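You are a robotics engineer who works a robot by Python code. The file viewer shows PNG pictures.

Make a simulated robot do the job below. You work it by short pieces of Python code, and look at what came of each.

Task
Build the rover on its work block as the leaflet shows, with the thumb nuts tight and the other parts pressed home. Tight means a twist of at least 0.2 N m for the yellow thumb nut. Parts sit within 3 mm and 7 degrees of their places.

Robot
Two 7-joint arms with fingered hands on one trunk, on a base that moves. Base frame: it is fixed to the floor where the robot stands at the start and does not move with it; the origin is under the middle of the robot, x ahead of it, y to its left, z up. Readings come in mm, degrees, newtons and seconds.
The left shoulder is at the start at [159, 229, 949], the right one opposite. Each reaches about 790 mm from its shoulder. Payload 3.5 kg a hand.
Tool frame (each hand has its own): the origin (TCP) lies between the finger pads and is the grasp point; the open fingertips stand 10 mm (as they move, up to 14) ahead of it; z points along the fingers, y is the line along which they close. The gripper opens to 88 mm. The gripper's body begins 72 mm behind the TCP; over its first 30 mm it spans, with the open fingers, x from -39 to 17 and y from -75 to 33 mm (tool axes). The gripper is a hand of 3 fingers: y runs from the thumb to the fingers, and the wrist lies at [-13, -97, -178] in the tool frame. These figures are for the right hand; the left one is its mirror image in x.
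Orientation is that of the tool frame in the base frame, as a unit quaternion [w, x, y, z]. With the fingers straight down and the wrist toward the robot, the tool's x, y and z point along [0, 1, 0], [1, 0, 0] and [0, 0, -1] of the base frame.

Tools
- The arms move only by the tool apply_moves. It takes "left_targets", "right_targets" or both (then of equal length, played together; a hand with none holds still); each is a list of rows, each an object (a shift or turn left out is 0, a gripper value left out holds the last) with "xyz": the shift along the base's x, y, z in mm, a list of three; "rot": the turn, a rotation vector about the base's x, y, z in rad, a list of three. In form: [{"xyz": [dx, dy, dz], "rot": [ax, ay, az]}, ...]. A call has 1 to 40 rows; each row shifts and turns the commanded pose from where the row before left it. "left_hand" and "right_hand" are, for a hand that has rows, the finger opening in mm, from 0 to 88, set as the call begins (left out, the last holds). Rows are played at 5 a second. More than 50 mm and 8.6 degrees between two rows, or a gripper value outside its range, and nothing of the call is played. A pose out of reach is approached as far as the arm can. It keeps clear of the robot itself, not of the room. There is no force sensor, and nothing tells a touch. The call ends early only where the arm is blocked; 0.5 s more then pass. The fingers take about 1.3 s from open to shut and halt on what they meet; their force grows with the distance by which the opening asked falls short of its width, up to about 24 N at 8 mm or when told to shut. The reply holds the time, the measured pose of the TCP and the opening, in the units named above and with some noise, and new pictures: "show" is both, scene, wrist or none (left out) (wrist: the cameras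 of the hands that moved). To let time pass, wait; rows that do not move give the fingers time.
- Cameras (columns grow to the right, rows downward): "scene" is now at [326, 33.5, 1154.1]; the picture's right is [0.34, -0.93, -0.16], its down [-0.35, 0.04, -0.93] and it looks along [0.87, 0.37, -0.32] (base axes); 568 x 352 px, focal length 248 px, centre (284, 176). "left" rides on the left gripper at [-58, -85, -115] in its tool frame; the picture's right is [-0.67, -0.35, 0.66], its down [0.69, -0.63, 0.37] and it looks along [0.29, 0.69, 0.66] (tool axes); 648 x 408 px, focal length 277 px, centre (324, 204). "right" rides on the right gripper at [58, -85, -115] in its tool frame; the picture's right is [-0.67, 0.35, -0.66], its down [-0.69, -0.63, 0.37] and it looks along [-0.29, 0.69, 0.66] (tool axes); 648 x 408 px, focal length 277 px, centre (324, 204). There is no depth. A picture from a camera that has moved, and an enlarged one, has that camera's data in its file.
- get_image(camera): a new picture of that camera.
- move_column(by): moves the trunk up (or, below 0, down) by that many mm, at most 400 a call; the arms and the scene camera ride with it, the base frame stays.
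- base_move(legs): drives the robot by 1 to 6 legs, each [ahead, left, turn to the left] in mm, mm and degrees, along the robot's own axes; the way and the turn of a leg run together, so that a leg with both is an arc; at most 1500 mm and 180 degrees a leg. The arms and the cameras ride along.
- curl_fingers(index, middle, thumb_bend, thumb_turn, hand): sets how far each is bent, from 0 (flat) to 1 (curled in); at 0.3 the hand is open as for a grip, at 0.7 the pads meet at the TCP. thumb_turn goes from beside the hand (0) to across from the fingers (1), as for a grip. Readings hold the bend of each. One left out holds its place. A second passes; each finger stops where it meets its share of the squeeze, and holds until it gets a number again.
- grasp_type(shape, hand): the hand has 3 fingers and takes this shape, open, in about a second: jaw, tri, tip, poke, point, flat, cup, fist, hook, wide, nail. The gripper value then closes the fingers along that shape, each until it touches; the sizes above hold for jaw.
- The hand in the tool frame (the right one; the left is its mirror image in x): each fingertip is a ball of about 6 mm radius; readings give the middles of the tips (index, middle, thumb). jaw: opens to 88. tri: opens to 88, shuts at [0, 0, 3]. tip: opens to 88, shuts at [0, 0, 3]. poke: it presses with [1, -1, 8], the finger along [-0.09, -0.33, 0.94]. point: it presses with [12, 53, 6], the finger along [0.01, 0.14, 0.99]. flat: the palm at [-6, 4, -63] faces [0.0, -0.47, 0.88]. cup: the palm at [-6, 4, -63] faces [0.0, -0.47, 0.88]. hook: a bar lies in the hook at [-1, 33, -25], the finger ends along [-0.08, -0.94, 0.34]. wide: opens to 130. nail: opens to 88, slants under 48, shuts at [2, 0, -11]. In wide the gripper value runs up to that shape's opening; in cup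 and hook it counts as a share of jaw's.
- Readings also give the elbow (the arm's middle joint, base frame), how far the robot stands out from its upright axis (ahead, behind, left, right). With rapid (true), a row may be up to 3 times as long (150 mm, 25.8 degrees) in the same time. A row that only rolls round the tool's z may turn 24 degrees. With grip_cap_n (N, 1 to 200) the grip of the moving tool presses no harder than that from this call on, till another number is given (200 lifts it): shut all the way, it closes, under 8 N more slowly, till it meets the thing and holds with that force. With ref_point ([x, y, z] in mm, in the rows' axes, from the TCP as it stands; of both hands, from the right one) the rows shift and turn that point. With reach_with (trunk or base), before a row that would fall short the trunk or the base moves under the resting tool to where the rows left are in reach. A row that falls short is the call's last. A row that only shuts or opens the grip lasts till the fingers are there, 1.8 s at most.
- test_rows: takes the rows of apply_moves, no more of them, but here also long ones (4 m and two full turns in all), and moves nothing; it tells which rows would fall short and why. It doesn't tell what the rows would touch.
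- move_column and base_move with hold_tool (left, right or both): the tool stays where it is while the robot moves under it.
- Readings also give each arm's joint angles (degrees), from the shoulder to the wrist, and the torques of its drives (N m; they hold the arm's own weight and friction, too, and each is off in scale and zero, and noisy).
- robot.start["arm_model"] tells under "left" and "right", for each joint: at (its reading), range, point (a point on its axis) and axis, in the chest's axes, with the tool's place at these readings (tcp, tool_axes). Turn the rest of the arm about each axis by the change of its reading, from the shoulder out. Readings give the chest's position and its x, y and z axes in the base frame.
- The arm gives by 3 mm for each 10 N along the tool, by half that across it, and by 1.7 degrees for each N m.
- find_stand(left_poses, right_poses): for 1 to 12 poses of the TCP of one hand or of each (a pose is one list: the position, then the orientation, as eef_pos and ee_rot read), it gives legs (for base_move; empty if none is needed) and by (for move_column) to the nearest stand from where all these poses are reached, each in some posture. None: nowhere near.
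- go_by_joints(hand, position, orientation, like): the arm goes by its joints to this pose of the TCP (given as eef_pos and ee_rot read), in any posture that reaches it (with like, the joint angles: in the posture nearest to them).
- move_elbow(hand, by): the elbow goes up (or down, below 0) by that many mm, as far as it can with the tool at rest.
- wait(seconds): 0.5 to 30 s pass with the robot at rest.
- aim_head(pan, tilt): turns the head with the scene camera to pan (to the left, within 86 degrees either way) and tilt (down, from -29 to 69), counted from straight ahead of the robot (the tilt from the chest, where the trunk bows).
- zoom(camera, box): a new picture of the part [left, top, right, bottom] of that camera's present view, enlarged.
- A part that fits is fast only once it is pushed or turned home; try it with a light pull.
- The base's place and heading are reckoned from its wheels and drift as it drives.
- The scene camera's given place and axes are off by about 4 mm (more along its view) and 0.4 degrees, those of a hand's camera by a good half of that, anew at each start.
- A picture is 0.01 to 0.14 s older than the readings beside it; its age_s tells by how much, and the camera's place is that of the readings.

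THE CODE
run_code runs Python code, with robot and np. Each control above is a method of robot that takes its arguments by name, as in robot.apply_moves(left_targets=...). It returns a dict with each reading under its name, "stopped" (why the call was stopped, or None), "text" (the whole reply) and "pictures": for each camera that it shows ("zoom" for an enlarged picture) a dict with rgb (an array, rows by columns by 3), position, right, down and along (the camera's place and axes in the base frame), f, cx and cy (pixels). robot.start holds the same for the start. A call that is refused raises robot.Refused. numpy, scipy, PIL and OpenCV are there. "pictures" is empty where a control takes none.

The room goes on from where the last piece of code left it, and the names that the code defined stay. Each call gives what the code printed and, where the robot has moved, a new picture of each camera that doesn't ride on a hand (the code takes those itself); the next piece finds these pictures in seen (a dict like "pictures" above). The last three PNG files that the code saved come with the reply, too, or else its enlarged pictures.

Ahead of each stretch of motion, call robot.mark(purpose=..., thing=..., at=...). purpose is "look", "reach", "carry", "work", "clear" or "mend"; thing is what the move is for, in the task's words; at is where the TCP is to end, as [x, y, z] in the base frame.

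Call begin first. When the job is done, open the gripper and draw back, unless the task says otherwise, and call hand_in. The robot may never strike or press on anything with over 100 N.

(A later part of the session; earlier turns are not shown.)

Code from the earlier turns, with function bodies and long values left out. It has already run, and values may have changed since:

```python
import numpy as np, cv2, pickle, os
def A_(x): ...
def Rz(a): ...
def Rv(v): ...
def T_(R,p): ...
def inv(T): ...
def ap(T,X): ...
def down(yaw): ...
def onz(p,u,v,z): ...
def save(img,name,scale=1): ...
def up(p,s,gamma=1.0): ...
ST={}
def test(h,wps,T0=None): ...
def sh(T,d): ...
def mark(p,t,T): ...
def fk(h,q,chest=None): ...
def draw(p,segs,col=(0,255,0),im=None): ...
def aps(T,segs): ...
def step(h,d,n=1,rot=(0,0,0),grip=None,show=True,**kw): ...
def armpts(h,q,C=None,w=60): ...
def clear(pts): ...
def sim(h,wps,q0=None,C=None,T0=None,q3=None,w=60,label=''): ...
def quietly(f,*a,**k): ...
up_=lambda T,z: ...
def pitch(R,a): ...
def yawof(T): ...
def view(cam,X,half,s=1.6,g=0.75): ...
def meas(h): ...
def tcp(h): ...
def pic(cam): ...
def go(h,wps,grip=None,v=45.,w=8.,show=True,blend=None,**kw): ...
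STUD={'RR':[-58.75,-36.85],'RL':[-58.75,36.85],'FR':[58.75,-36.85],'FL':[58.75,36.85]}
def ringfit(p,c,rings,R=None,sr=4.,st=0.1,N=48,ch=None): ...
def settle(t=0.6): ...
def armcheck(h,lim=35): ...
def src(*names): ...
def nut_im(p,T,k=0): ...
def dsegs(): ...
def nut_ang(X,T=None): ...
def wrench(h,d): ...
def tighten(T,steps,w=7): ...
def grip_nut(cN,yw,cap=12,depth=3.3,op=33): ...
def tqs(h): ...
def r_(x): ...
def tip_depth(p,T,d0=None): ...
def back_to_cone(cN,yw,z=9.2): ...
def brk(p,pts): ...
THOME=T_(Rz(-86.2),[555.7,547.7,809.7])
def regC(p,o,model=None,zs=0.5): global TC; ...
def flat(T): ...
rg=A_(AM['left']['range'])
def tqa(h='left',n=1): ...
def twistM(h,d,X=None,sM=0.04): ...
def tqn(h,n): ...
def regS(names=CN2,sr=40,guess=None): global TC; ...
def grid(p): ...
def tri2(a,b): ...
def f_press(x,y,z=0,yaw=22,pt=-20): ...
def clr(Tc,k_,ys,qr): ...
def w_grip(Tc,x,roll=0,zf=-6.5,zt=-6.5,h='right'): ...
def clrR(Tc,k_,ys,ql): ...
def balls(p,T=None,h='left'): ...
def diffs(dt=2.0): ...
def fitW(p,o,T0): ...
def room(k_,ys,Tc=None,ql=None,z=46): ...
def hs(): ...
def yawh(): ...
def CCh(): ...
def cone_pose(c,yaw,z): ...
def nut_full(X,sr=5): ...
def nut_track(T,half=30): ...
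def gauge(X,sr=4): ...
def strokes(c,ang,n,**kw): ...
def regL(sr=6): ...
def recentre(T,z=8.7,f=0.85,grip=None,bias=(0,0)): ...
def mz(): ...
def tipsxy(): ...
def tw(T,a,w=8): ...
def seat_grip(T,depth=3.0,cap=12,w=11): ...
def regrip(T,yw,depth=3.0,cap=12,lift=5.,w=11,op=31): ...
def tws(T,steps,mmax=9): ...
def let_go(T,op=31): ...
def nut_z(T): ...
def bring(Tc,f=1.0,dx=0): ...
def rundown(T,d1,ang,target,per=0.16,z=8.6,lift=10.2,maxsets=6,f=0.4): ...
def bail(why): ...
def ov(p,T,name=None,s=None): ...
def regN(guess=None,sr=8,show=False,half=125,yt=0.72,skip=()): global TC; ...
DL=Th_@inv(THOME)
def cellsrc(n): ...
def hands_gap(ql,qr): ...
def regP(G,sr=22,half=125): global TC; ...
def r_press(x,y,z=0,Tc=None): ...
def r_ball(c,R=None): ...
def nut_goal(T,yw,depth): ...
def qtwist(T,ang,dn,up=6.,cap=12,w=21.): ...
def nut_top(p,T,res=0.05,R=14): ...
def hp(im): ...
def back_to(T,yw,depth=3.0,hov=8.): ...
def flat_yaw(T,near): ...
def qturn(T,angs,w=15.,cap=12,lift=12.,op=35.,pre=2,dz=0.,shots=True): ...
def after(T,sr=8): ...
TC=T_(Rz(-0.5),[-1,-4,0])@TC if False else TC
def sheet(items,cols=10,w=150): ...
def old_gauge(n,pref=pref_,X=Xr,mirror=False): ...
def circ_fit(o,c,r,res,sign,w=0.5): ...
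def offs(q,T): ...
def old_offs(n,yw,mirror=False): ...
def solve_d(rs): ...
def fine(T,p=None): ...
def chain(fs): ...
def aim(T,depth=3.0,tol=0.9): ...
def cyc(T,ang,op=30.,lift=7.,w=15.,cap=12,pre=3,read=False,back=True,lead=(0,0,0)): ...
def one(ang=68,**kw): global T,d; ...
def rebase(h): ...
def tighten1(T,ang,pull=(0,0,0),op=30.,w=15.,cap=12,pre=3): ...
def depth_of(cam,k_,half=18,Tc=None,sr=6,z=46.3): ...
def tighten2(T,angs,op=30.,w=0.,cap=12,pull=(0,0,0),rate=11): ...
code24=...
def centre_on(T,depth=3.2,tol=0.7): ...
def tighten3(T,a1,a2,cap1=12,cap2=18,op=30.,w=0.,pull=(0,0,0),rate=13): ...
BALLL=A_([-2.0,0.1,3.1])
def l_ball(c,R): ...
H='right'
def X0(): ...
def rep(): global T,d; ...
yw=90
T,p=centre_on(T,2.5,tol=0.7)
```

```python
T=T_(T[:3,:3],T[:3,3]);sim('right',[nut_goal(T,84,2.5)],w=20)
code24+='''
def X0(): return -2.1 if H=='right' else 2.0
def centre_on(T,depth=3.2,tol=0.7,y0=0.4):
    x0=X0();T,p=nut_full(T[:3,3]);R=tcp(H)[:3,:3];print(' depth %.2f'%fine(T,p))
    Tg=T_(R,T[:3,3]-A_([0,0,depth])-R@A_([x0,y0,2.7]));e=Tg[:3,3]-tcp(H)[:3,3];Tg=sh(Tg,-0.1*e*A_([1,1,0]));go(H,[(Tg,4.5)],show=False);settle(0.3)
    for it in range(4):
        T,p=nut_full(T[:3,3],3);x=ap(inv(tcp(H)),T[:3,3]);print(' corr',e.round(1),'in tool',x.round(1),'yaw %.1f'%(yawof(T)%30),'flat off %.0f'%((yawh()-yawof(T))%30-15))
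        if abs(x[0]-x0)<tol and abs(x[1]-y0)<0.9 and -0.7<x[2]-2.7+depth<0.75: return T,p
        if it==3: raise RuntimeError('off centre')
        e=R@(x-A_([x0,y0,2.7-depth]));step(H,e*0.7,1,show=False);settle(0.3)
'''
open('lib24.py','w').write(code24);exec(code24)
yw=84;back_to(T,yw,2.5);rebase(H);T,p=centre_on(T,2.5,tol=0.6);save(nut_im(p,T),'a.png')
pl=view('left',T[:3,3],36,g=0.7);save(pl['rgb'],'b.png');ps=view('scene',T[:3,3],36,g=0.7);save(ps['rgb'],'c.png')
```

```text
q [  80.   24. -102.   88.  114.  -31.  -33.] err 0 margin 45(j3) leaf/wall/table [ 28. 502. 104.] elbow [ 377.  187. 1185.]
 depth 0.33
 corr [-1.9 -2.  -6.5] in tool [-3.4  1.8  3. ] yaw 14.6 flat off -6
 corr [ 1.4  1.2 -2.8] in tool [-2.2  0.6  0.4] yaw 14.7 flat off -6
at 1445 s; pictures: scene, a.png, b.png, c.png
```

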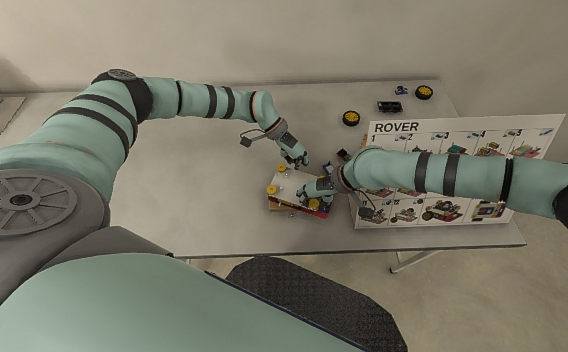

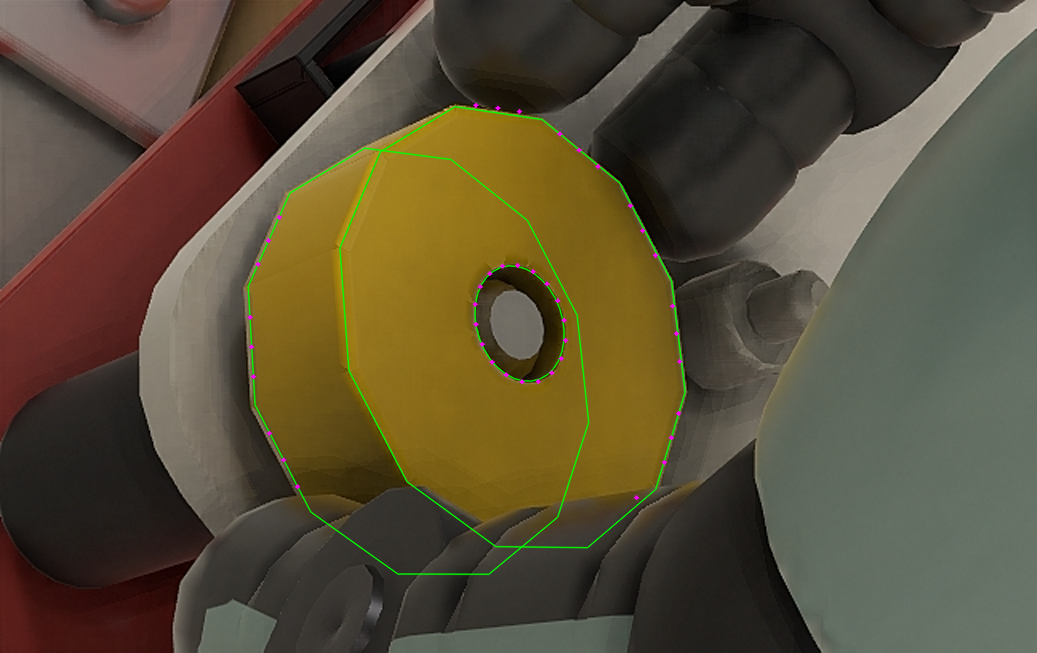

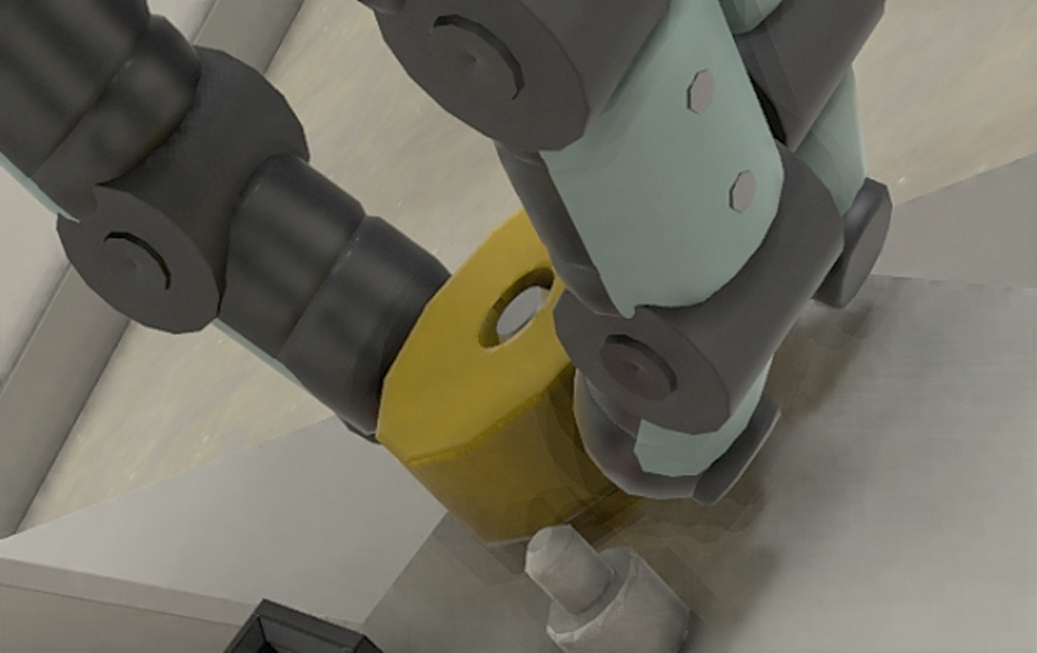

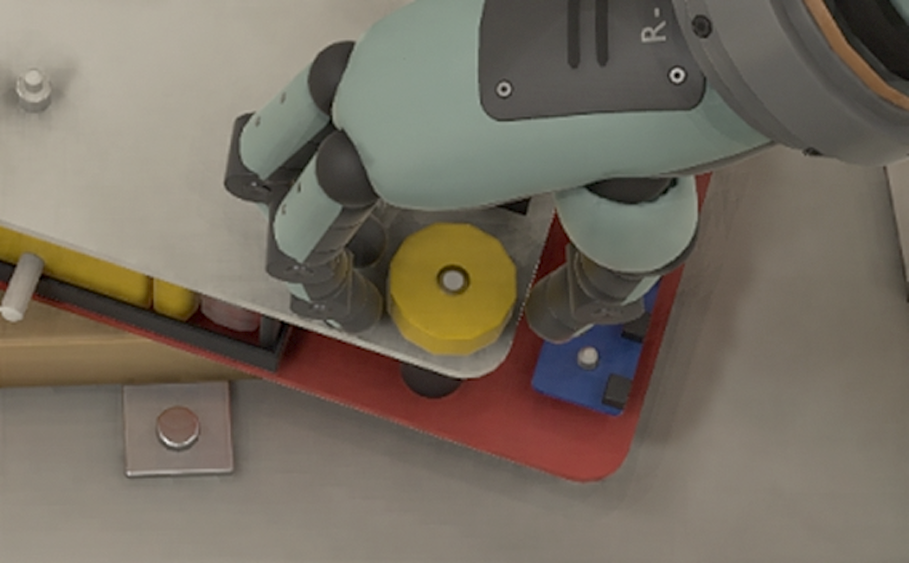

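```python
tighten3(T,18,29,cap2=17,op=28);rep()
```

```text
t 1.4 hand 66 w 5.1 tips [[4.9, 2.0], [-10.0, 9.2], [2.1, -12.9]] stop [-1.8, -0.5, 2.0]
   twist -0.041 / 0.011 F [ 3.5  1.7 -3.7]
Traceback (most recent call last):
  File "code491", line 1, in <module>
    tighten3(T,18,29,cap2=17,op=28);rep()
                                    ~~~^^
  File "code485", line 6, in rep
    rebase(H);T,p=after(T);d=fine(T,p);print('depth %.2f'%d)
                  ~~~~~^^^
RuntimeError: nut not seen 0
at 1449 s; pictures: scene, a.png
```

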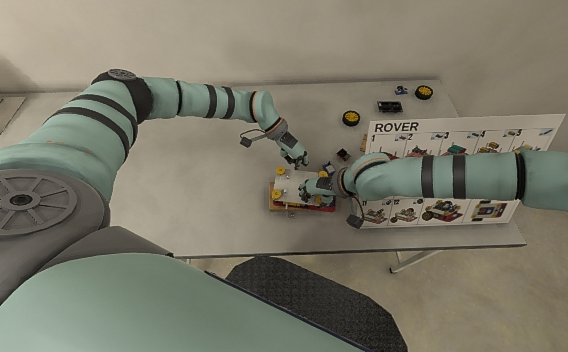

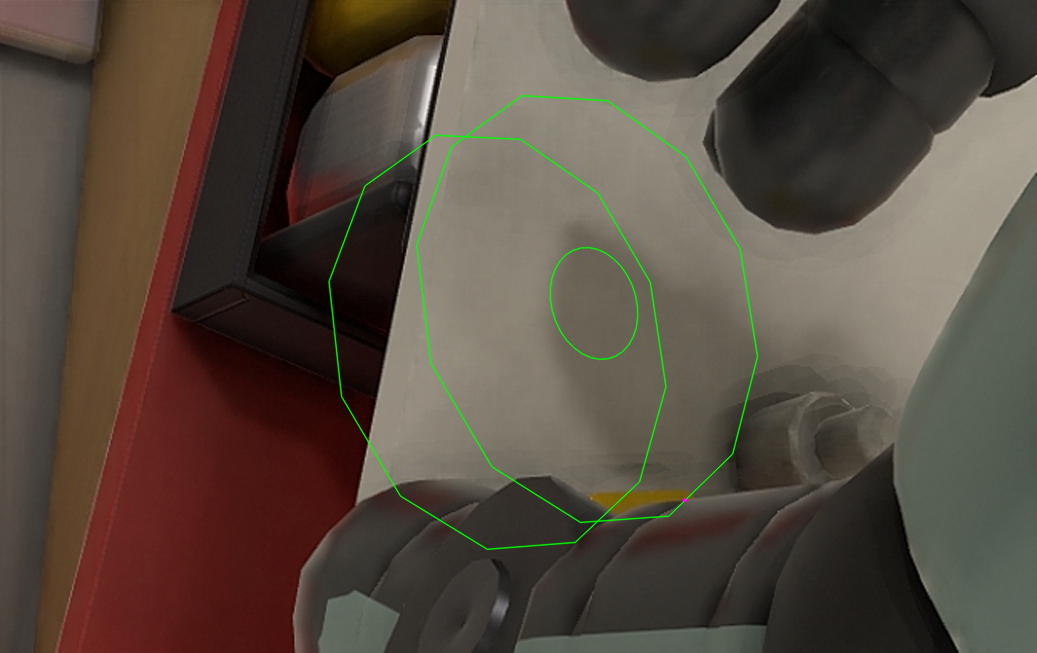

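```python
p=view('scene',ap(THOME,[20,5,25]),135,g=0.85);save(draw(p,aps(THOME,dsegs())),'a.png')
def nuts_scene(p):
    """centres of the yellow nuts' holes in a head picture"""
    im=p['rgb'].astype(int);y=((im[...,0]-im[...,2])>70)&(im[...,1]>70)&((im[...,0]-im[...,1])<60);n,l,st,c=cv2.connectedComponentsWithStats(y.astype('uint8'));out=[]
    for i in range(1,n):
        if st[i,4]>900:
            X=onz(p,c[i][0],c[i][1],853);c0,s=ringfit(p,A_([X[0],X[1],856]),[(3.3,0,1)],sr=7);out.append((ap(inv(THOME),c0)[:2].round(1),round(s,1),st[i,4]))
    return out
print(nuts_scene(p))
```

```text
[(array([-30.9,  51.1]), 5.7, np.int32(5405)), (array([85.3, 31.5]), 5.4, np.int32(3565)), (array([-43.2, -21.9]), 6.2, np.int32(6412)), (array([ 72.8, -41.4]), 2.1, np.int32(2988)), (array([-11. , -57.7]), 2.5, np.int32(2331))]
at 1449 s; pictures: a.png
```

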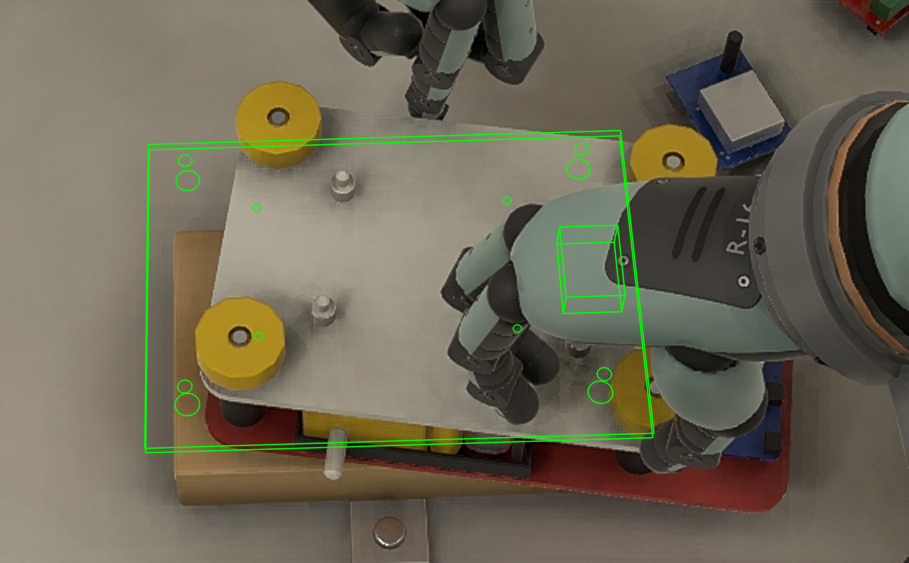

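```python
p=regN(THOME@T_(Rz(-9.6),[21,4.8,0]),skip=('FR',),yt=0.5,sr=6);TL=DL@TC
def f_push(Tc,gap=0.,z=31.):
    R=down(yawof(Tc)+90+6.5);c=ap(Tc,[71.5+6+gap,0,z]);return T_(R,c-R@A_([2.2,0,2.8]))
Tt=THOME@T_(Rz(-20),[2,10,0]);print(ap(inv(TC)@f_push(TC),A_([[4.6,19,3],[-9.4,19,3],[-0.4,-19,2.4]])).round(1))
wps=[(up_(tcp('right'),12),10),(up_(f_push(TC,4),32),25),(f_push(TC,3),10),(f_push(Tt,-0.7),5)]
Tls2=l_ball(ap(DL@Tt,[-20,62,30]),pitch(down(-116),-10));ql=quietly(sim,'left',[Tls2],w=20)
sim('right',wps,w=26);print([hands_gap(ql,quietly(sim,'right',wps[:i+1],w=26)) for i in range(4)]);print(Tls2[:3,3]-tcp('left')[:3,3])
```

```text
['nRR', 'nRL', 'nFL'] chassis vs home [21.06  4.71] -9.61
[[ 73.   18.6  30.8]
 [ 86.9  20.2  30.8]
 [ 82.2 -18.6  31.4]]
 q [  82.   27. -103.   99.   74.  -27.   20.] err 0 margin 44(j3) leaf/wall/table [ 56. 506. 126.] elbow [ 375.  174. 1206.]
 q [  82.   23. -103.  101.   51.  -71.  120.] err 0 margin 40(j4) leaf/wall/table [ 22. 463. 124.] elbow [ 383.  193. 1198.]
 q [  77.   21. -103.   97.   47.  -70.  118.] err 0 margin 44(j3) leaf/wall/table [ 25. 463.  92.] elbow [ 377.  198. 1169.]
 q [  78.   14. -103.   95.   54.  -82.  133.] err 0 margin 37(j2) leaf/wall/table [ 49. 470.  92.] elbow [ 387.  231. 1163.]
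[(78, 9, 10), (72, 9, 9), (67, 9, 9), (55, 9, 9)]
[12.95 11.56 -0.13]
at 1449 s; pictures: 3696_zoom.png
```

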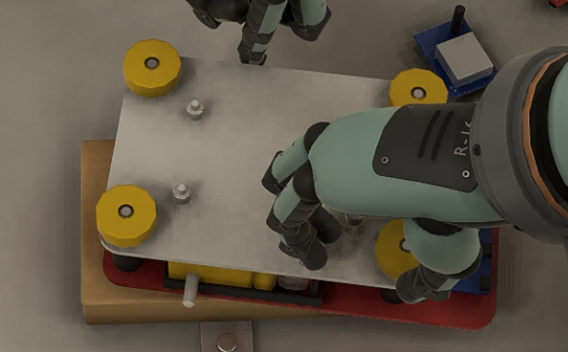

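```python
def f_push(Tc,gap=0.,z=31.):
    R=down(yawof(Tc)+90-7.5);c=ap(Tc,[71.5+6+gap,0,z]);return T_(R,c-R@A_([2.1,0,2.8]))
print(ap(inv(TC)@f_push(TC),A_([[4.6,19,3],[-9.4,19,3],[-0.4,-19,2.4]])).round(1))
wps=[(up_(tcp('right'),12),10),(up_(f_push(TC,5),32),25),(f_push(TC,4),10),(f_push(Tt,-0.7),5)]
sim('right',wps,w=26);t=test('right',[w for w,_ in wps])
```

```text
[[ 77.5  19.2  30.8]
 [ 91.4  17.3  30.8]
 [ 77.5 -19.2  31.4]]
 q [  82.   27. -103.   99.   74.  -27.   20.] err 0 margin 44(j3) leaf/wall/table [ 56. 506. 126.] elbow [ 375.  174. 1206.]
 q [  83.   19. -103.  100.   59.  -83.  135.] err 0 margin 37(j7) leaf/wall/table [ 21. 463. 124.] elbow [ 391.  213. 1197.]
 q [  78.   17. -103.   95.   54.  -82.  134.] err 0 margin 38(j7) leaf/wall/table [ 24. 463.  92.] elbow [ 384.  217. 1166.]
 q [  79.   10. -103.   91.   63.  -93.  147.] err 0 margin 25(j7) leaf/wall/table [ 49. 471.  92.] elbow [ 393.  254. 1162.]
every row is in reach
right fingertips at the last pose, as now bent (base frame): [[563.0, 468.0, 842.0], [558.0, 456.0, 842.0], [524.0, 480.0, 843.0]]
at 1449 s; pictures: scene
```

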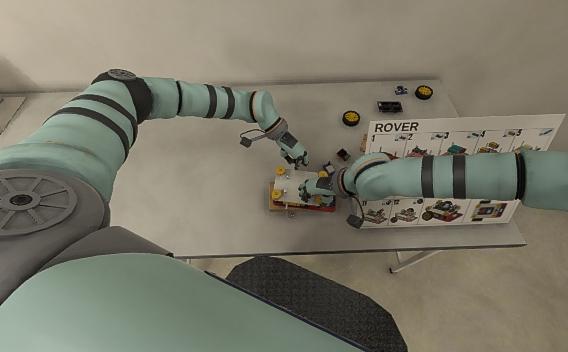

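```python
def f_push(Tc,gap=0.,z=31.5):
    R=Rv(flat(Tc)[:3,1]*np.radians(-10))@down(yawof(Tc)+90-7.5);c=ap(Tc,[71.5+6.2+gap,0,z]);return T_(R,c-R@A_([2.1,0,2.8]))
print(ap(inv(TC)@f_push(TC),A_([[4.6,19,3],[-9.4,19,3],[-0.4,-19,2.4],[-13,-97,-178]])).round(1))
wps=[(up_(tcp('right'),12),10),(up_(f_push(TC,5),30),25),(f_push(TC,4),10),(f_push(Tt,-0.7),5)]
sim('right',wps,w=26);print([hands_gap(ql,quietly(sim,'right',wps[:i+1],w=26)) for i in range(4)]);t=test('right',[w for w,_ in wps])
mark('mend','chassis (push it back onto the block)',wps[-1][0])
go('left',[(Tls2,12)],show=False)
go('right',wps[:3],grip=26,show=False);settle(0.3);pr=view('right',ap(TC,[74,0,33]),40,g=0.7);save(draw(pr,aps(TC,dsegs())),'b.png');print(ST['right_fingertips'])
go('right',wps[3:],w=3,show=False);settle(0.3)
p=regN(Tt,skip=('FR','FL'),yt=0.5,sr=12);save(draw(p,aps(TC,dsegs())),'a.png');print('stop ball',ap(inv(DL@TC),ap(meas('left'),BALLL)).round(1))
```

```text
[[ 77.7  19.2  31.3]
 [ 91.4  17.3  33.7]
 [ 77.6 -19.2  31.9]
 [ 48.6 -98.1 210. ]]
 q [  82.   27. -103.   99.   74.  -27.   20.] err 0 margin 44(j3) leaf/wall/table [ 56. 506. 126.] elbow [ 375.  174. 1206.]
 q [  84.   13. -103.   95.   66.  -94.  134.] err 0 margin 36(j2) leaf/wall/table [ 35. 462. 122.] elbow [ 399.  242. 1192.]
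 q [  79.   12. -103.   91.   62.  -93.  132.] err 0 margin 35(j2) leaf/wall/table [ 38. 462.  92.] elbow [ 391.  246. 1163.]
 q [  80.    4. -103.   85.   72. -102.  145.] err 0 margin 27(j2) leaf/wall/table [ 63. 469.  92.] elbow [ 397.  286. 1161.]
[(78, 9, 10), (71, 9, 9), (66, 9, 9), (53, 9, 9)]
every row is in reach
right fingertips at the last pose, as now bent (base frame): [[563.0, 468.0, 842.0], [558.0, 456.0, 845.0], [524.0, 480.0, 843.0]]
[[4.6, 18.0, 3.2], [-8.8, 18.6, 2.6], [-0.9, -18.9, 2.4]]
Traceback (most recent call last):
  File "code495", line 10, in <module>
    p=regN(Tt,skip=('FR','FL'),yt=0.5,sr=12);save(draw(p,aps(TC,dsegs())),'a.png');print('stop ball',ap(inv(DL@TC),ap(meas('left'),BALLL)).round(1))
  File "code415", line 13, in regN
    if len(o)<2: raise RuntimeError('nuts not found')
                 ^^^^^^^^^^^^^^^^^^^^^^^^^^^^^^^^^^^^
RuntimeError: nuts not found
at 1455 s; pictures: scene, b.png
```

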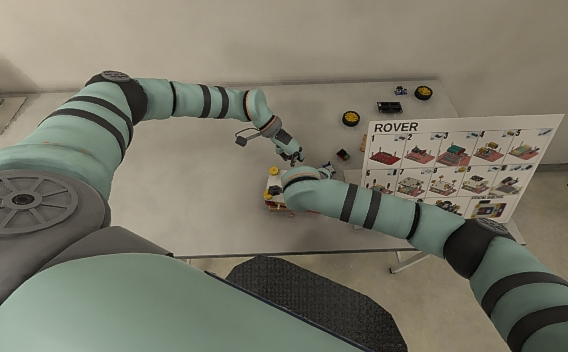

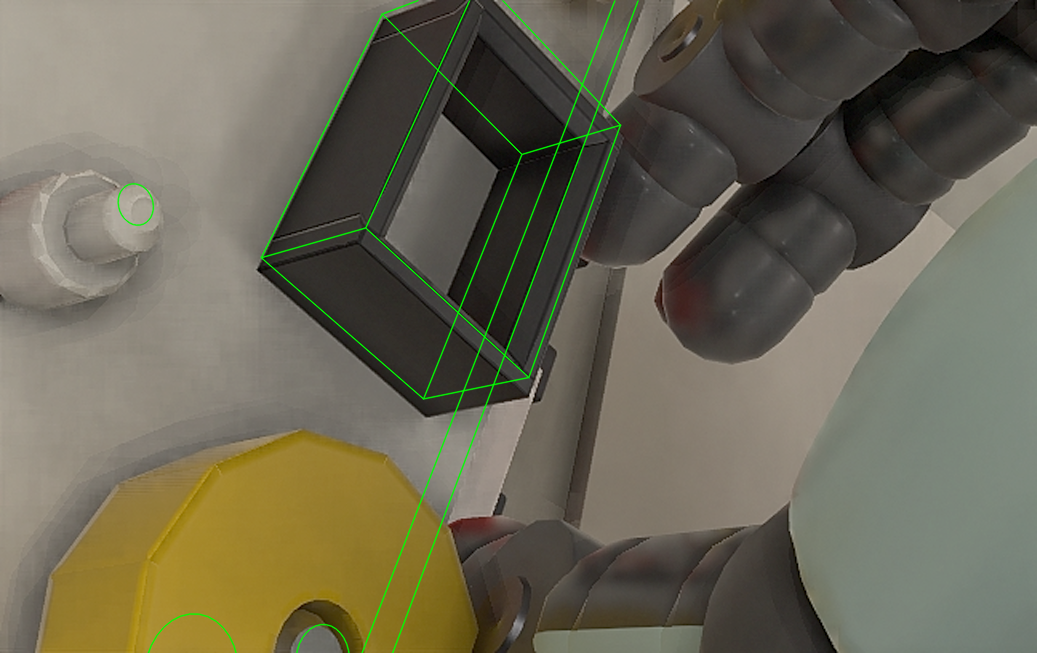

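```python
p=view('scene',ap(THOME,[5,5,25]),135,g=0.85);save(draw(p,aps(Tt,dsegs())),'a.png');print(nuts_scene(p))
pr=pic('right');save(draw(up(pr,1.6,0.8),aps(Tt,dsegs())),'b.png')
pl=pic('left');save(draw(up(pl,1.6,0.8),aps(DL@Tt,dsegs())),'c.png')
```

```text
[(array([-49.4,  51.3]), 6.0, np.int32(5453)), (array([26. , 36.8]), 1.4, np.int32(4061)), (array([-64.6, -21.2]), 3.4, np.int32(4219)), (array([-31.6, -57.6]), 2.4, np.int32(1520))]
at 1455 s; pictures: a.png, b.png, c.png
```

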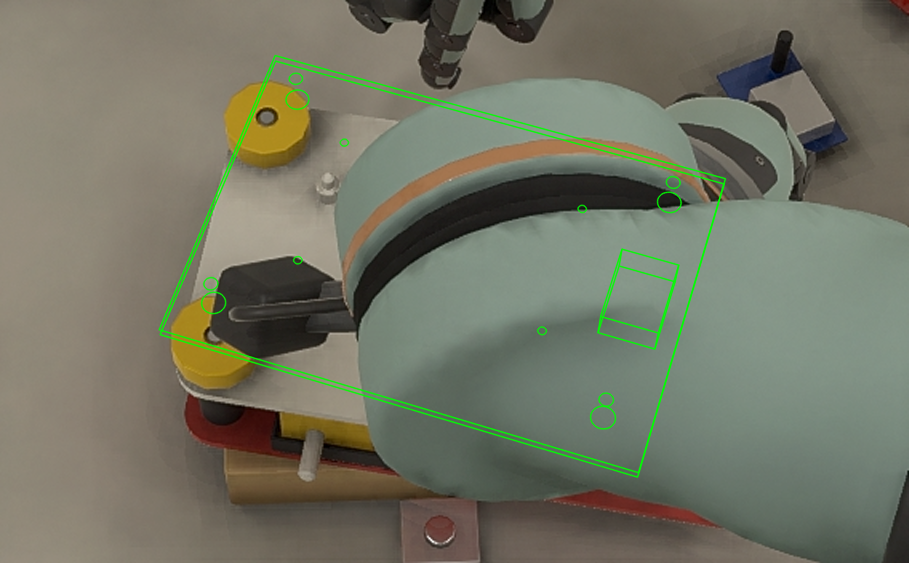

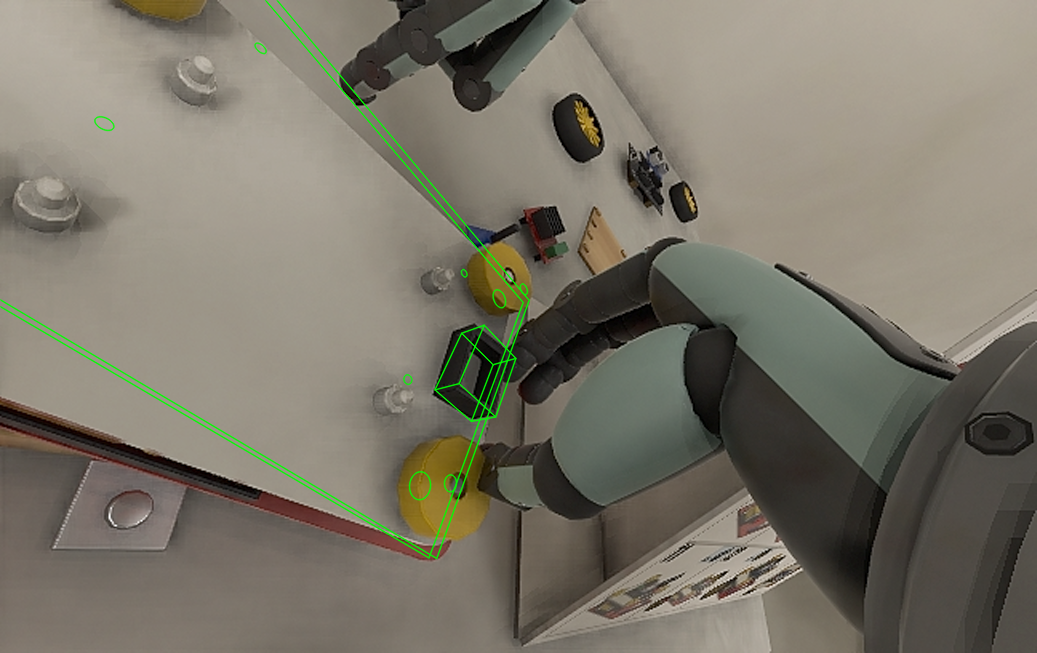

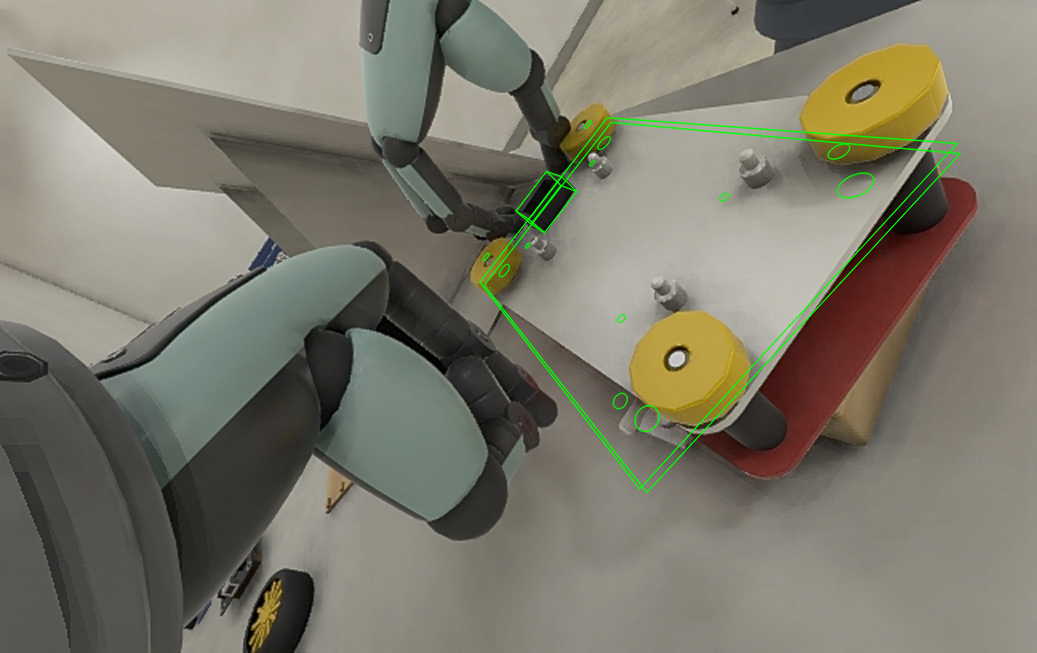

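```python
TC=THOME@T_(Rz(-11.8),[0.6,3.0,0]);TC[2,3]=809.7
cN=ap(TC,STUD['FR']+[46.5]);Tg=nut_goal(T_(np.eye(3),cN),85,2.5);mark('reach','front right thumb nut',Tg)
T0_=tcp('right');wps=[(sh(T0_,TC[:3,0]*3+A_([0,0,8])),8),(sh(T0_,TC[:3,0]*3+A_([0,0,32])),15),(up_(T_(down(40),Tg[:3,3]),24),20),(up_(Tg,10),8)]
sim('right',wps,w=28);go('right',wps,grip=28,show=False);settle(0.3);rebase('right')
p=regN(skip=('FR',),yt=0.5,sr=8);TL=DL@TC
Rl=pitch(down(-112),-10);Tls=l_ball(ap(TL,[-20,56.5,30]),Rl);sim('left',[Tls],w=20);go('left',[(Tls,8)],show=False);settle(0.3)
T,p=nut_full(ap(TC,STUD['FR']+[46.5]),8);print('depth %.2f yaw %.1f'%(fine(T,p),yawof(T)%30),ST['left_fingertips'][0]);save(nut_im(p,T),'a.png')
for k_ in ('RL','RR','FL','FR'):
    try: depth_of('left',k_,half=20)
    except Exception as e: print(k_,e)
print('stop ball',ap(inv(DL@TC),ap(meas('left'),BALLL)).round(1))
```

```text
q [  58.    6.  -80.   86.   56. -120.  131.] err 0 margin 29(j2) leaf/wall/table [ 60. 469. 100.] elbow [ 343.  265. 1069.]
 q [  61.    7.  -80.   90.   63. -123.  135.] err 0 margin 30(j2) leaf/wall/table [ 60. 469. 124.] elbow [ 354.  259. 1085.]
 q [ 60.  26. -80. 104.  54. -62.  55.] err 0 margin 34(j2) leaf/wall/table [ 64. 473. 125.] elbow [ 326.  166. 1103.]
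 q [ 64.  23. -80.  87. 102. -54. -25.] err 0 margin 43(j4) leaf/wall/table [ 30. 495. 115.] elbow [ 344.  179. 1119.]
['nRR', 'nRL', 'dprL', 'pR'] chassis vs home [-1.62  3.67] -12.62
 q [ 56.  56. -82.  82. -57.  48.  77.] err 0 margin 62(j4) leaf/wall/table [170. 309.  86.] elbow [ 541.  871. 1154.]
depth 0.30 yaw 9.4 [-1.8, -0.5, 2.0]
left RL depth 0.27 lat 0.00 tan 0.93 r 3.36 1.98 [-0.6  0.3  0. ]
left RR depth 0.22 lat 0.00 tan 1.18 r 3.34 1.97 [-0.6 -0.   0. ]
left FL depth 0.30 lat 0.01 tan 2.32 r 3.34 1.98 [0.3 0.4 0. ]
left FR depth 2.11 lat -0.32 tan 2.41 r 3.28 2.06 [-1.   2.6  0. ]
stop ball [-20.5  56.7  30.5]
at 1461 s; pictures: scene, a.png
```

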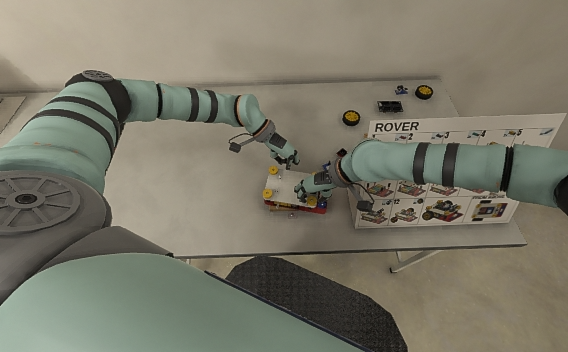

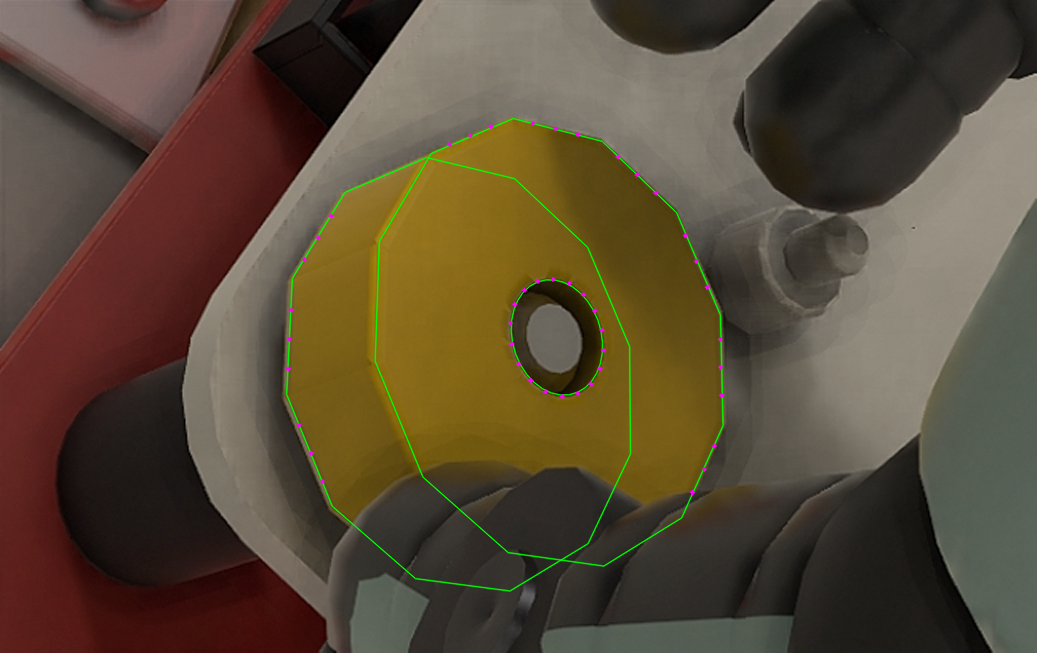

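```python
s_=code24[code24.index('def tighten3'):];s_=s_[:s_.index("\ndef X0")] if "\ndef X0" in s_ else s_
s_=s_.replace("op=30.,w=0.,pull","op=30.,w=15.,w2=11.,pull").replace("grip=w,grip_cap_n=cap2","grip=w2,grip_cap_n=cap2").replace(">16.3 and",">16.8 and");code24+=s_;open('lib24.py','w').write(code24);exec(s_)
mark('work','front right thumb nut',nut_goal(T,85,2.5));T,p=centre_on(T,2.5,tol=0.6)
tighten3(T,18,30,cap2=17,op=27.5);rep()
```

```text
depth 0.31
 corr [  1.4   0.7 -12.1] in tool [-1.3 -0.7 -0.1] yaw 9.5 flat off 0
 corr [-0.9 -1.1  0.3] in tool [-2.3  0.6  0. ] yaw 9.4 flat off 1
t 1.5 hand 67 w 21.6 tips [[5.0, 12.9], [-9.9, 16.6], [-1.8, -14.9]] stop [-2.0, -0.2, 2.8]
t 2.8 hand 37 w 8.1 tips [[5.2, 10.0], [-9.9, 7.6], [-0.2, -5.3]] stop [-2.0, -0.2, 2.8]
   twist 0.020 / -0.021 F [0.4 1.3 1.2]
Traceback (most recent call last):
  File "code498", line 4, in <module>
    tighten3(T,18,30,cap2=17,op=27.5);rep()
                                      ~~~^^
  File "code485", line 6, in rep
    rebase(H);T,p=after(T);d=fine(T,p);print('depth %.2f'%d)
                  ~~~~~^^^
RuntimeError: nut not seen 2
at 1468 s; pictures: scene, a.png
```

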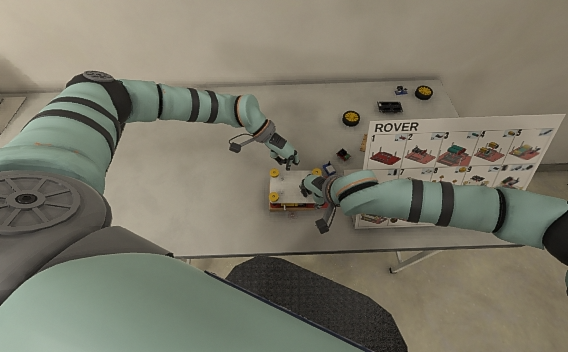

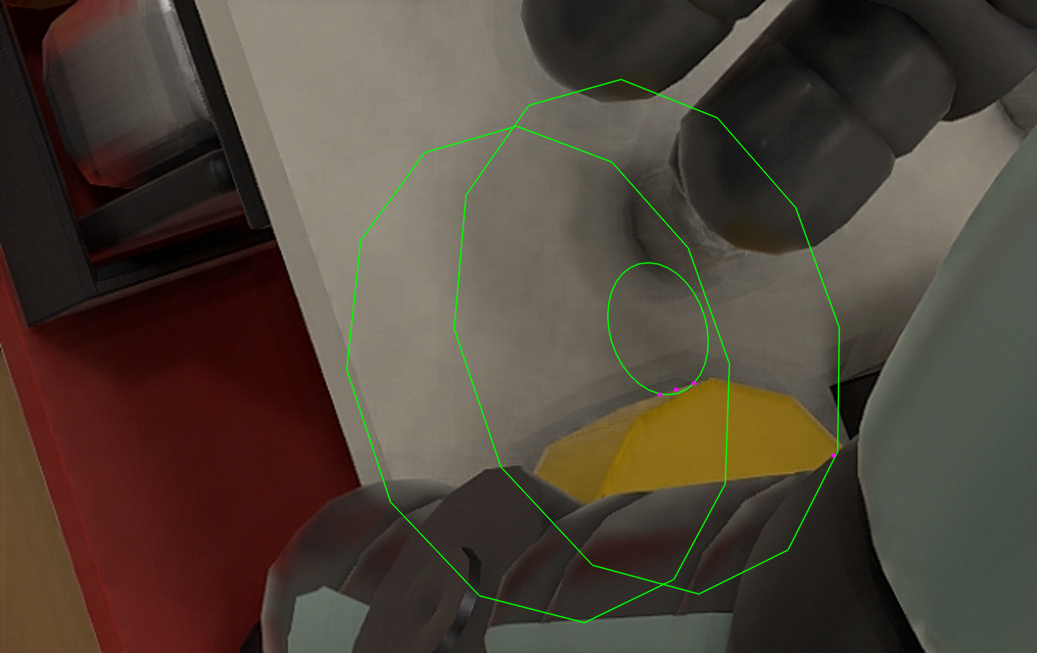

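```python
p=view('scene',ap(THOME,[15,5,25]),135,g=0.85);ns=nuts_scene(p);print(ns)
def from_rear(ns):
    c=sorted([n for n in ns if n[1]>3.2],key=lambda n:n[0][0])[:2];c.sort(key=lambda n:n[0][1]);a,b=c[0][0],c[1][0];y=np.degrees(np.arctan2(*(b-a)[::-1]))-90;m=(a+b)/2+Rz(y)[:2,0]*58.75;return THOME@T_(Rz(y),[m[0],m[1],0])
p=regN(from_rear(ns),skip=('FR',),yt=0.5,sr=5);save(draw(p,aps(TC,dsegs())),'a.png')
ims=[]
for cam,k_ in (('left','FR'),('left','FL')):
    try: ims.append(depth_of(cam,k_,half=20)['rgb'])
    except Exception as e: print(k_,e)
save(ims[0],'b.png');print(ap(inv(TC)@tcp('right'),A_(ST['right_fingertips'])).round(1))
```

```text
[(array([69.5, 41. ]), 5.8, np.int32(4415)), (array([-48.4,  44.5]), 5.7, np.int32(5530)), (array([128.1, -17.8]), 1.4, np.int32(1274)), (array([-50.5, -29.4]), 6.1, np.int32(6386)), (array([-15.9, -58.8]), 2.1, np.int32(2242))]
['nRR', 'nRL', 'nFL', 'dprL', 'dkfR'] chassis vs home [9.76 5.  ] -2.02
left FR depth 1.27 lat -0.15 tan 2.62 r 3.23 1.95 [ 6.  -5.4  0. ]
left FL depth 0.31 lat 0.02 tan 2.36 r 3.32 1.99 [1.  1.9 0. ]
[[ 24.3 -37.3  54.2]
 [ 35.7 -29.4  53.5]
 [ 51.5 -66.4  54.1]]
at 1468 s; pictures: a.png, b.png
```

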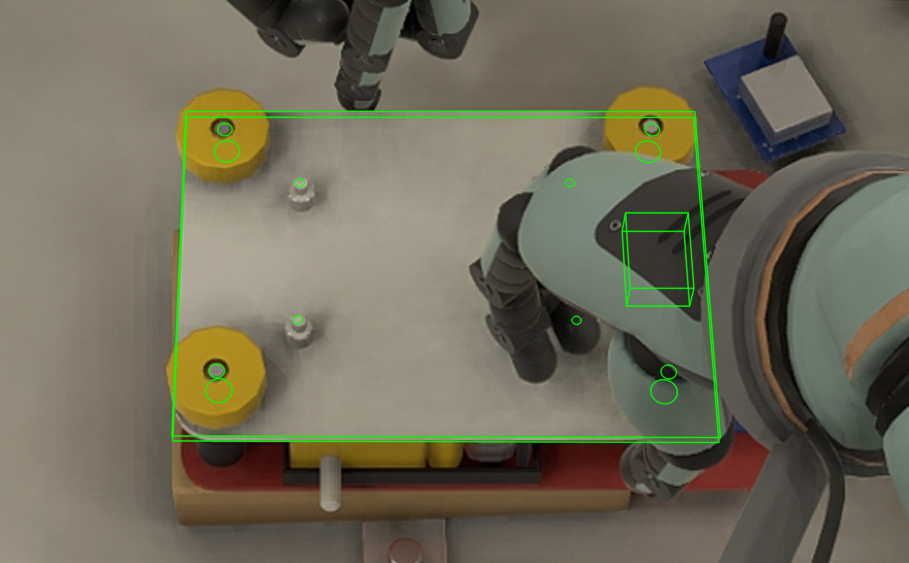

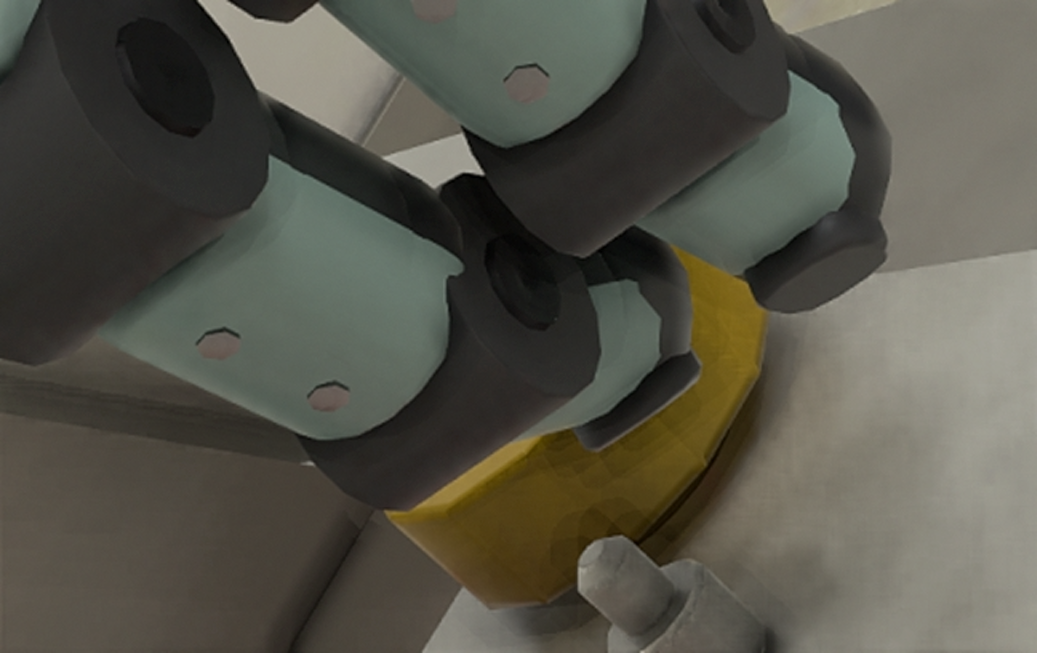

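```python
cN=ap(TC,STUD['FR']+[46.5]);Tg=up_(nut_goal(T_(np.eye(3),cN),40,2.5),20);mark('look','front right thumb nut',Tg)
go('right',[(Tg,12)],show=False);settle(0.3);rebase('right')
T,p=nut_full(cN,8);print('depth %.2f yaw %.1f'%(fine(T,p),yawof(T)%30));save(nut_im(p,T),'a.png')
for k_ in ('FR','RR','RL'):
    try: q=depth_of('left',k_,half=20)
    except Exception as e: print(k_,e)
```

```text
depth 0.31 yaw 20.7
left FR depth 0.31 lat 0.01 tan 2.56 r 3.32 1.99 [1.5 1.4 0. ]
left RR depth 0.21 lat 0.00 tan 1.39 r 3.33 1.96 [0.2 0.6 0. ]
left RL depth 0.28 lat 0.01 tan 0.97 r 3.35 1.97 [-0.2  1.1  0. ]
at 1468 s; pictures: scene, a.png
```

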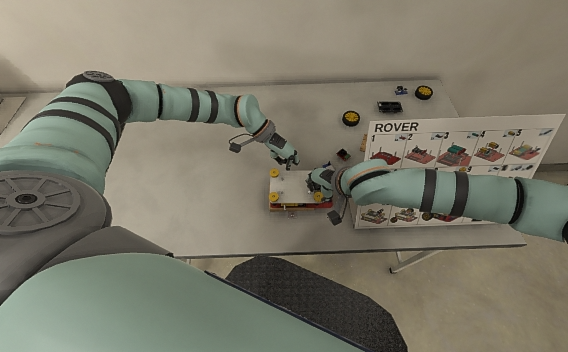

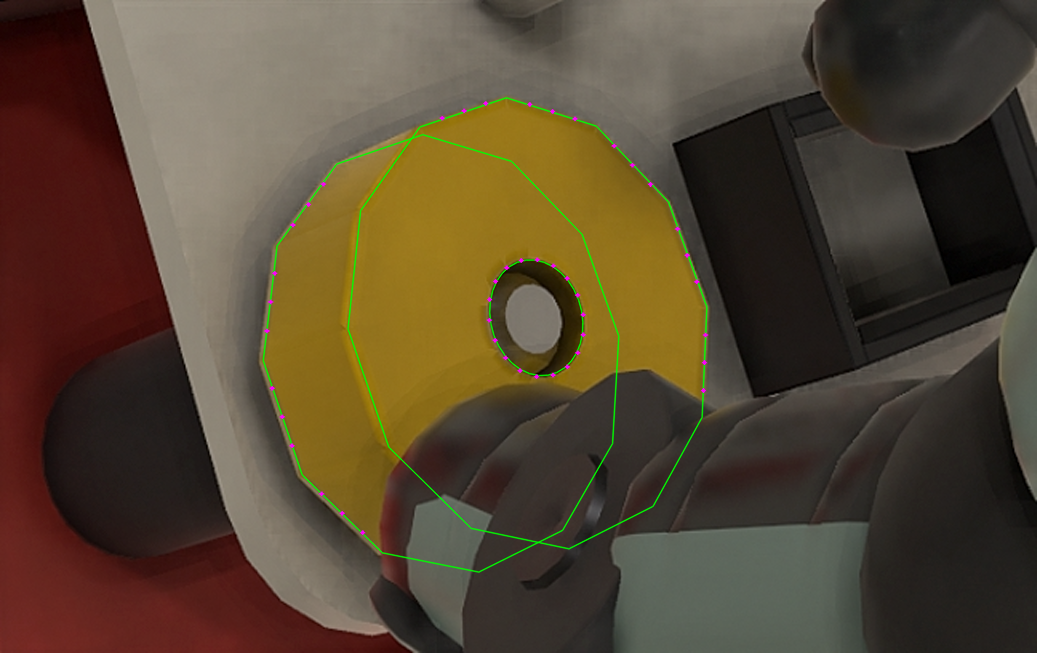

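```python
for n in range(357,403):
    s=cellsrc(n);ls=[l[:330] for l in s.split('\n') if any(k in l for k in("w_grip(","'wide'","'left',70","def regL"))]
    if ls: print(n,'\n    '.join(ls)[:900])
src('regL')
```

```text
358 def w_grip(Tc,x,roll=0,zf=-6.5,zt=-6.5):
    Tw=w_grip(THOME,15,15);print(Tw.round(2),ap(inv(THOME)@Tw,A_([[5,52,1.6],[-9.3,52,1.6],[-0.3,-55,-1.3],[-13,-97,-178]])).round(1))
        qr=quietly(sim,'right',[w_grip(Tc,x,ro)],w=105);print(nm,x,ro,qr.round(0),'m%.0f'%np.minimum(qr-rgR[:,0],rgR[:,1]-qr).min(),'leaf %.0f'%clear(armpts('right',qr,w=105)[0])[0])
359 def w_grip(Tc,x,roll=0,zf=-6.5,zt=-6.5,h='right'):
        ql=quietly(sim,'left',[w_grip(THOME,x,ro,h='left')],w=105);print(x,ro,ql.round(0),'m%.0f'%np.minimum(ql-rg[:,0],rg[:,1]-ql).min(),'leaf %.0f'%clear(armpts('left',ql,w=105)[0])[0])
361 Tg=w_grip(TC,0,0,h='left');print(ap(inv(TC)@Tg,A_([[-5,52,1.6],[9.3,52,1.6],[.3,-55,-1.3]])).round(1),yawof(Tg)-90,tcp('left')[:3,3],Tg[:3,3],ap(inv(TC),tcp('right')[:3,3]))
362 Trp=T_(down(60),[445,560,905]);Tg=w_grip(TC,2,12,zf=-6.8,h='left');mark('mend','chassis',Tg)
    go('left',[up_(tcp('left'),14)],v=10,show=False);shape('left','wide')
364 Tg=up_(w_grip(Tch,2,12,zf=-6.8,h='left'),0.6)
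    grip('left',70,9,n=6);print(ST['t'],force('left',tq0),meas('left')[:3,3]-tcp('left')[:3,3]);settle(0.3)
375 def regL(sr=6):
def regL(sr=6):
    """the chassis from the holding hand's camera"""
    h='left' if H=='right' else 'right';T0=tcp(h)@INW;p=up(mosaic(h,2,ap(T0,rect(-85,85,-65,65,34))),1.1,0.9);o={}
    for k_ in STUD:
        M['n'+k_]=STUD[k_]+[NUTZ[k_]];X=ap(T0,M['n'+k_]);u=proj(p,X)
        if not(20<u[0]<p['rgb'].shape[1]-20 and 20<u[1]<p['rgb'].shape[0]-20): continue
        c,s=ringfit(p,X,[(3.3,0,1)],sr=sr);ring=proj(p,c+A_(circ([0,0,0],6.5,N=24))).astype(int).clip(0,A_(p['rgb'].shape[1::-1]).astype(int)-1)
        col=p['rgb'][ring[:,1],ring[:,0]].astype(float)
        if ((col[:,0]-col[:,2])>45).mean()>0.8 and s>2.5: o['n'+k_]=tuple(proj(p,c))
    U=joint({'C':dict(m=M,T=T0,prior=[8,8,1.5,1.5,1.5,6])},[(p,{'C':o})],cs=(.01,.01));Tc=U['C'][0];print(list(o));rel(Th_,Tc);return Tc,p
at 1468 s; pictures: none, as the robot has not moved
```

```python
TL=DL@TC
def gap2(ql,qr):
    L=armpts('left',ql,w=102)[0];R_=armpts('right',qr,w=28)[0]
    return min((round(np.linalg.norm(a-b)-ra-rb),i,j) for i,(a,ra) in enumerate(L) for j,(b,rb) in enumerate(R_))
for ya,cx,cy in ((-35,2,12),(-42,5,15)):
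  Tt=THOME@T_(Rz(ya),[cx,cy,0]);print('chassis',ya,'FR at',ap(inv(THOME)@Tt,STUD['FR']+[0])[:2].round())
  for x_,ro in ((-8,-15),(-14,-15),(-8,-27),(-14,-27)):
    G0=w_grip(TL,x_,ro,zf=-6.8,h='left');G1=w_grip(DL@Tt,x_,ro,zf=-6.8,h='left')
    q0=quietly(sim,'left',[up_(G0,40),G0],w=105);ql=quietly(sim,'left',[up_(G0,40),G0,G1],w=105);mg=lambda q:np.minimum(q-rg[:,0],rg[:,1]-q).min()
    P=ap(Tt,STUD['FR']+[44]);q1=quietly(sim,'right',[T_(down(60),P)],w=5);out=[]
    for yw in (100,90,70,50):
        qr=quietly(sim,'right',[T_(down(yw),P)],q0=q1,w=5);out.append('%d: %s l%.0f'%(yw,gap2(ql,qr),clear(armpts('right',qr,w=28)[0])[0]))
    print('  ',x_,ro,'m %.0f %.0f'%(mg(q0),mg(ql)),'err %.0f'%np.linalg.norm(fk('left',ql)[0][:3,3]-G1[:3,3]),out)
```

```text
chassis -35 FR at [ 29. -52.]
   -8 -15 m 64 53 err 0 ['100: (22, 10, 10) l27', '90: (23, 3, 3) l38', '70: (24, 3, 10) l55', '50: (24, 3, 10) l76']
   -14 -15 m 63 53 err 0 ['100: (27, 10, 10) l27', '90: (29, 3, 3) l38', '70: (29, 3, 10) l55', '50: (30, 3, 10) l76']
   -8 -27 m 61 56 err 0 ['100: (30, 10, 10) l27', '90: (31, 10, 10) l38', '70: (32, 10, 9) l55', '50: (34, 10, 9) l76']
   -14 -27 m 60 56 err 0 ['100: (35, 10, 10) l27', '90: (37, 10, 10) l38', '70: (38, 10, 9) l55', '50: (39, 10, 9) l76']
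chassis -42 FR at [ 24. -52.]
   -8 -15 m 64 48 err 0 ['100: (22, 10, 10) l30', '90: (23, 3, 3) l40', '70: (25, 3, 3) l58', '50: (24, 3, 10) l79']
   -14 -15 m 63 48 err 0 ['100: (27, 10, 10) l30', '90: (28, 10, 10) l40', '70: (30, 3, 3) l58', '50: (29, 3, 10) l79']
   -8 -27 m 61 50 err 0 ['100: (30, 10, 10) l30', '90: (31, 10, 10) l40', '70: (33, 10, 9) l58', '50: (33, 10, 9) l79']
   -14 -27 m 60 49 err 0 ['100: (36, 10, 10) l30', '90: (36, 10, 10) l40', '70: (39, 10, 9) l58', '50: (38, 10, 9) l79']
at 1468 s; pictures: none, as the robot has not moved
```

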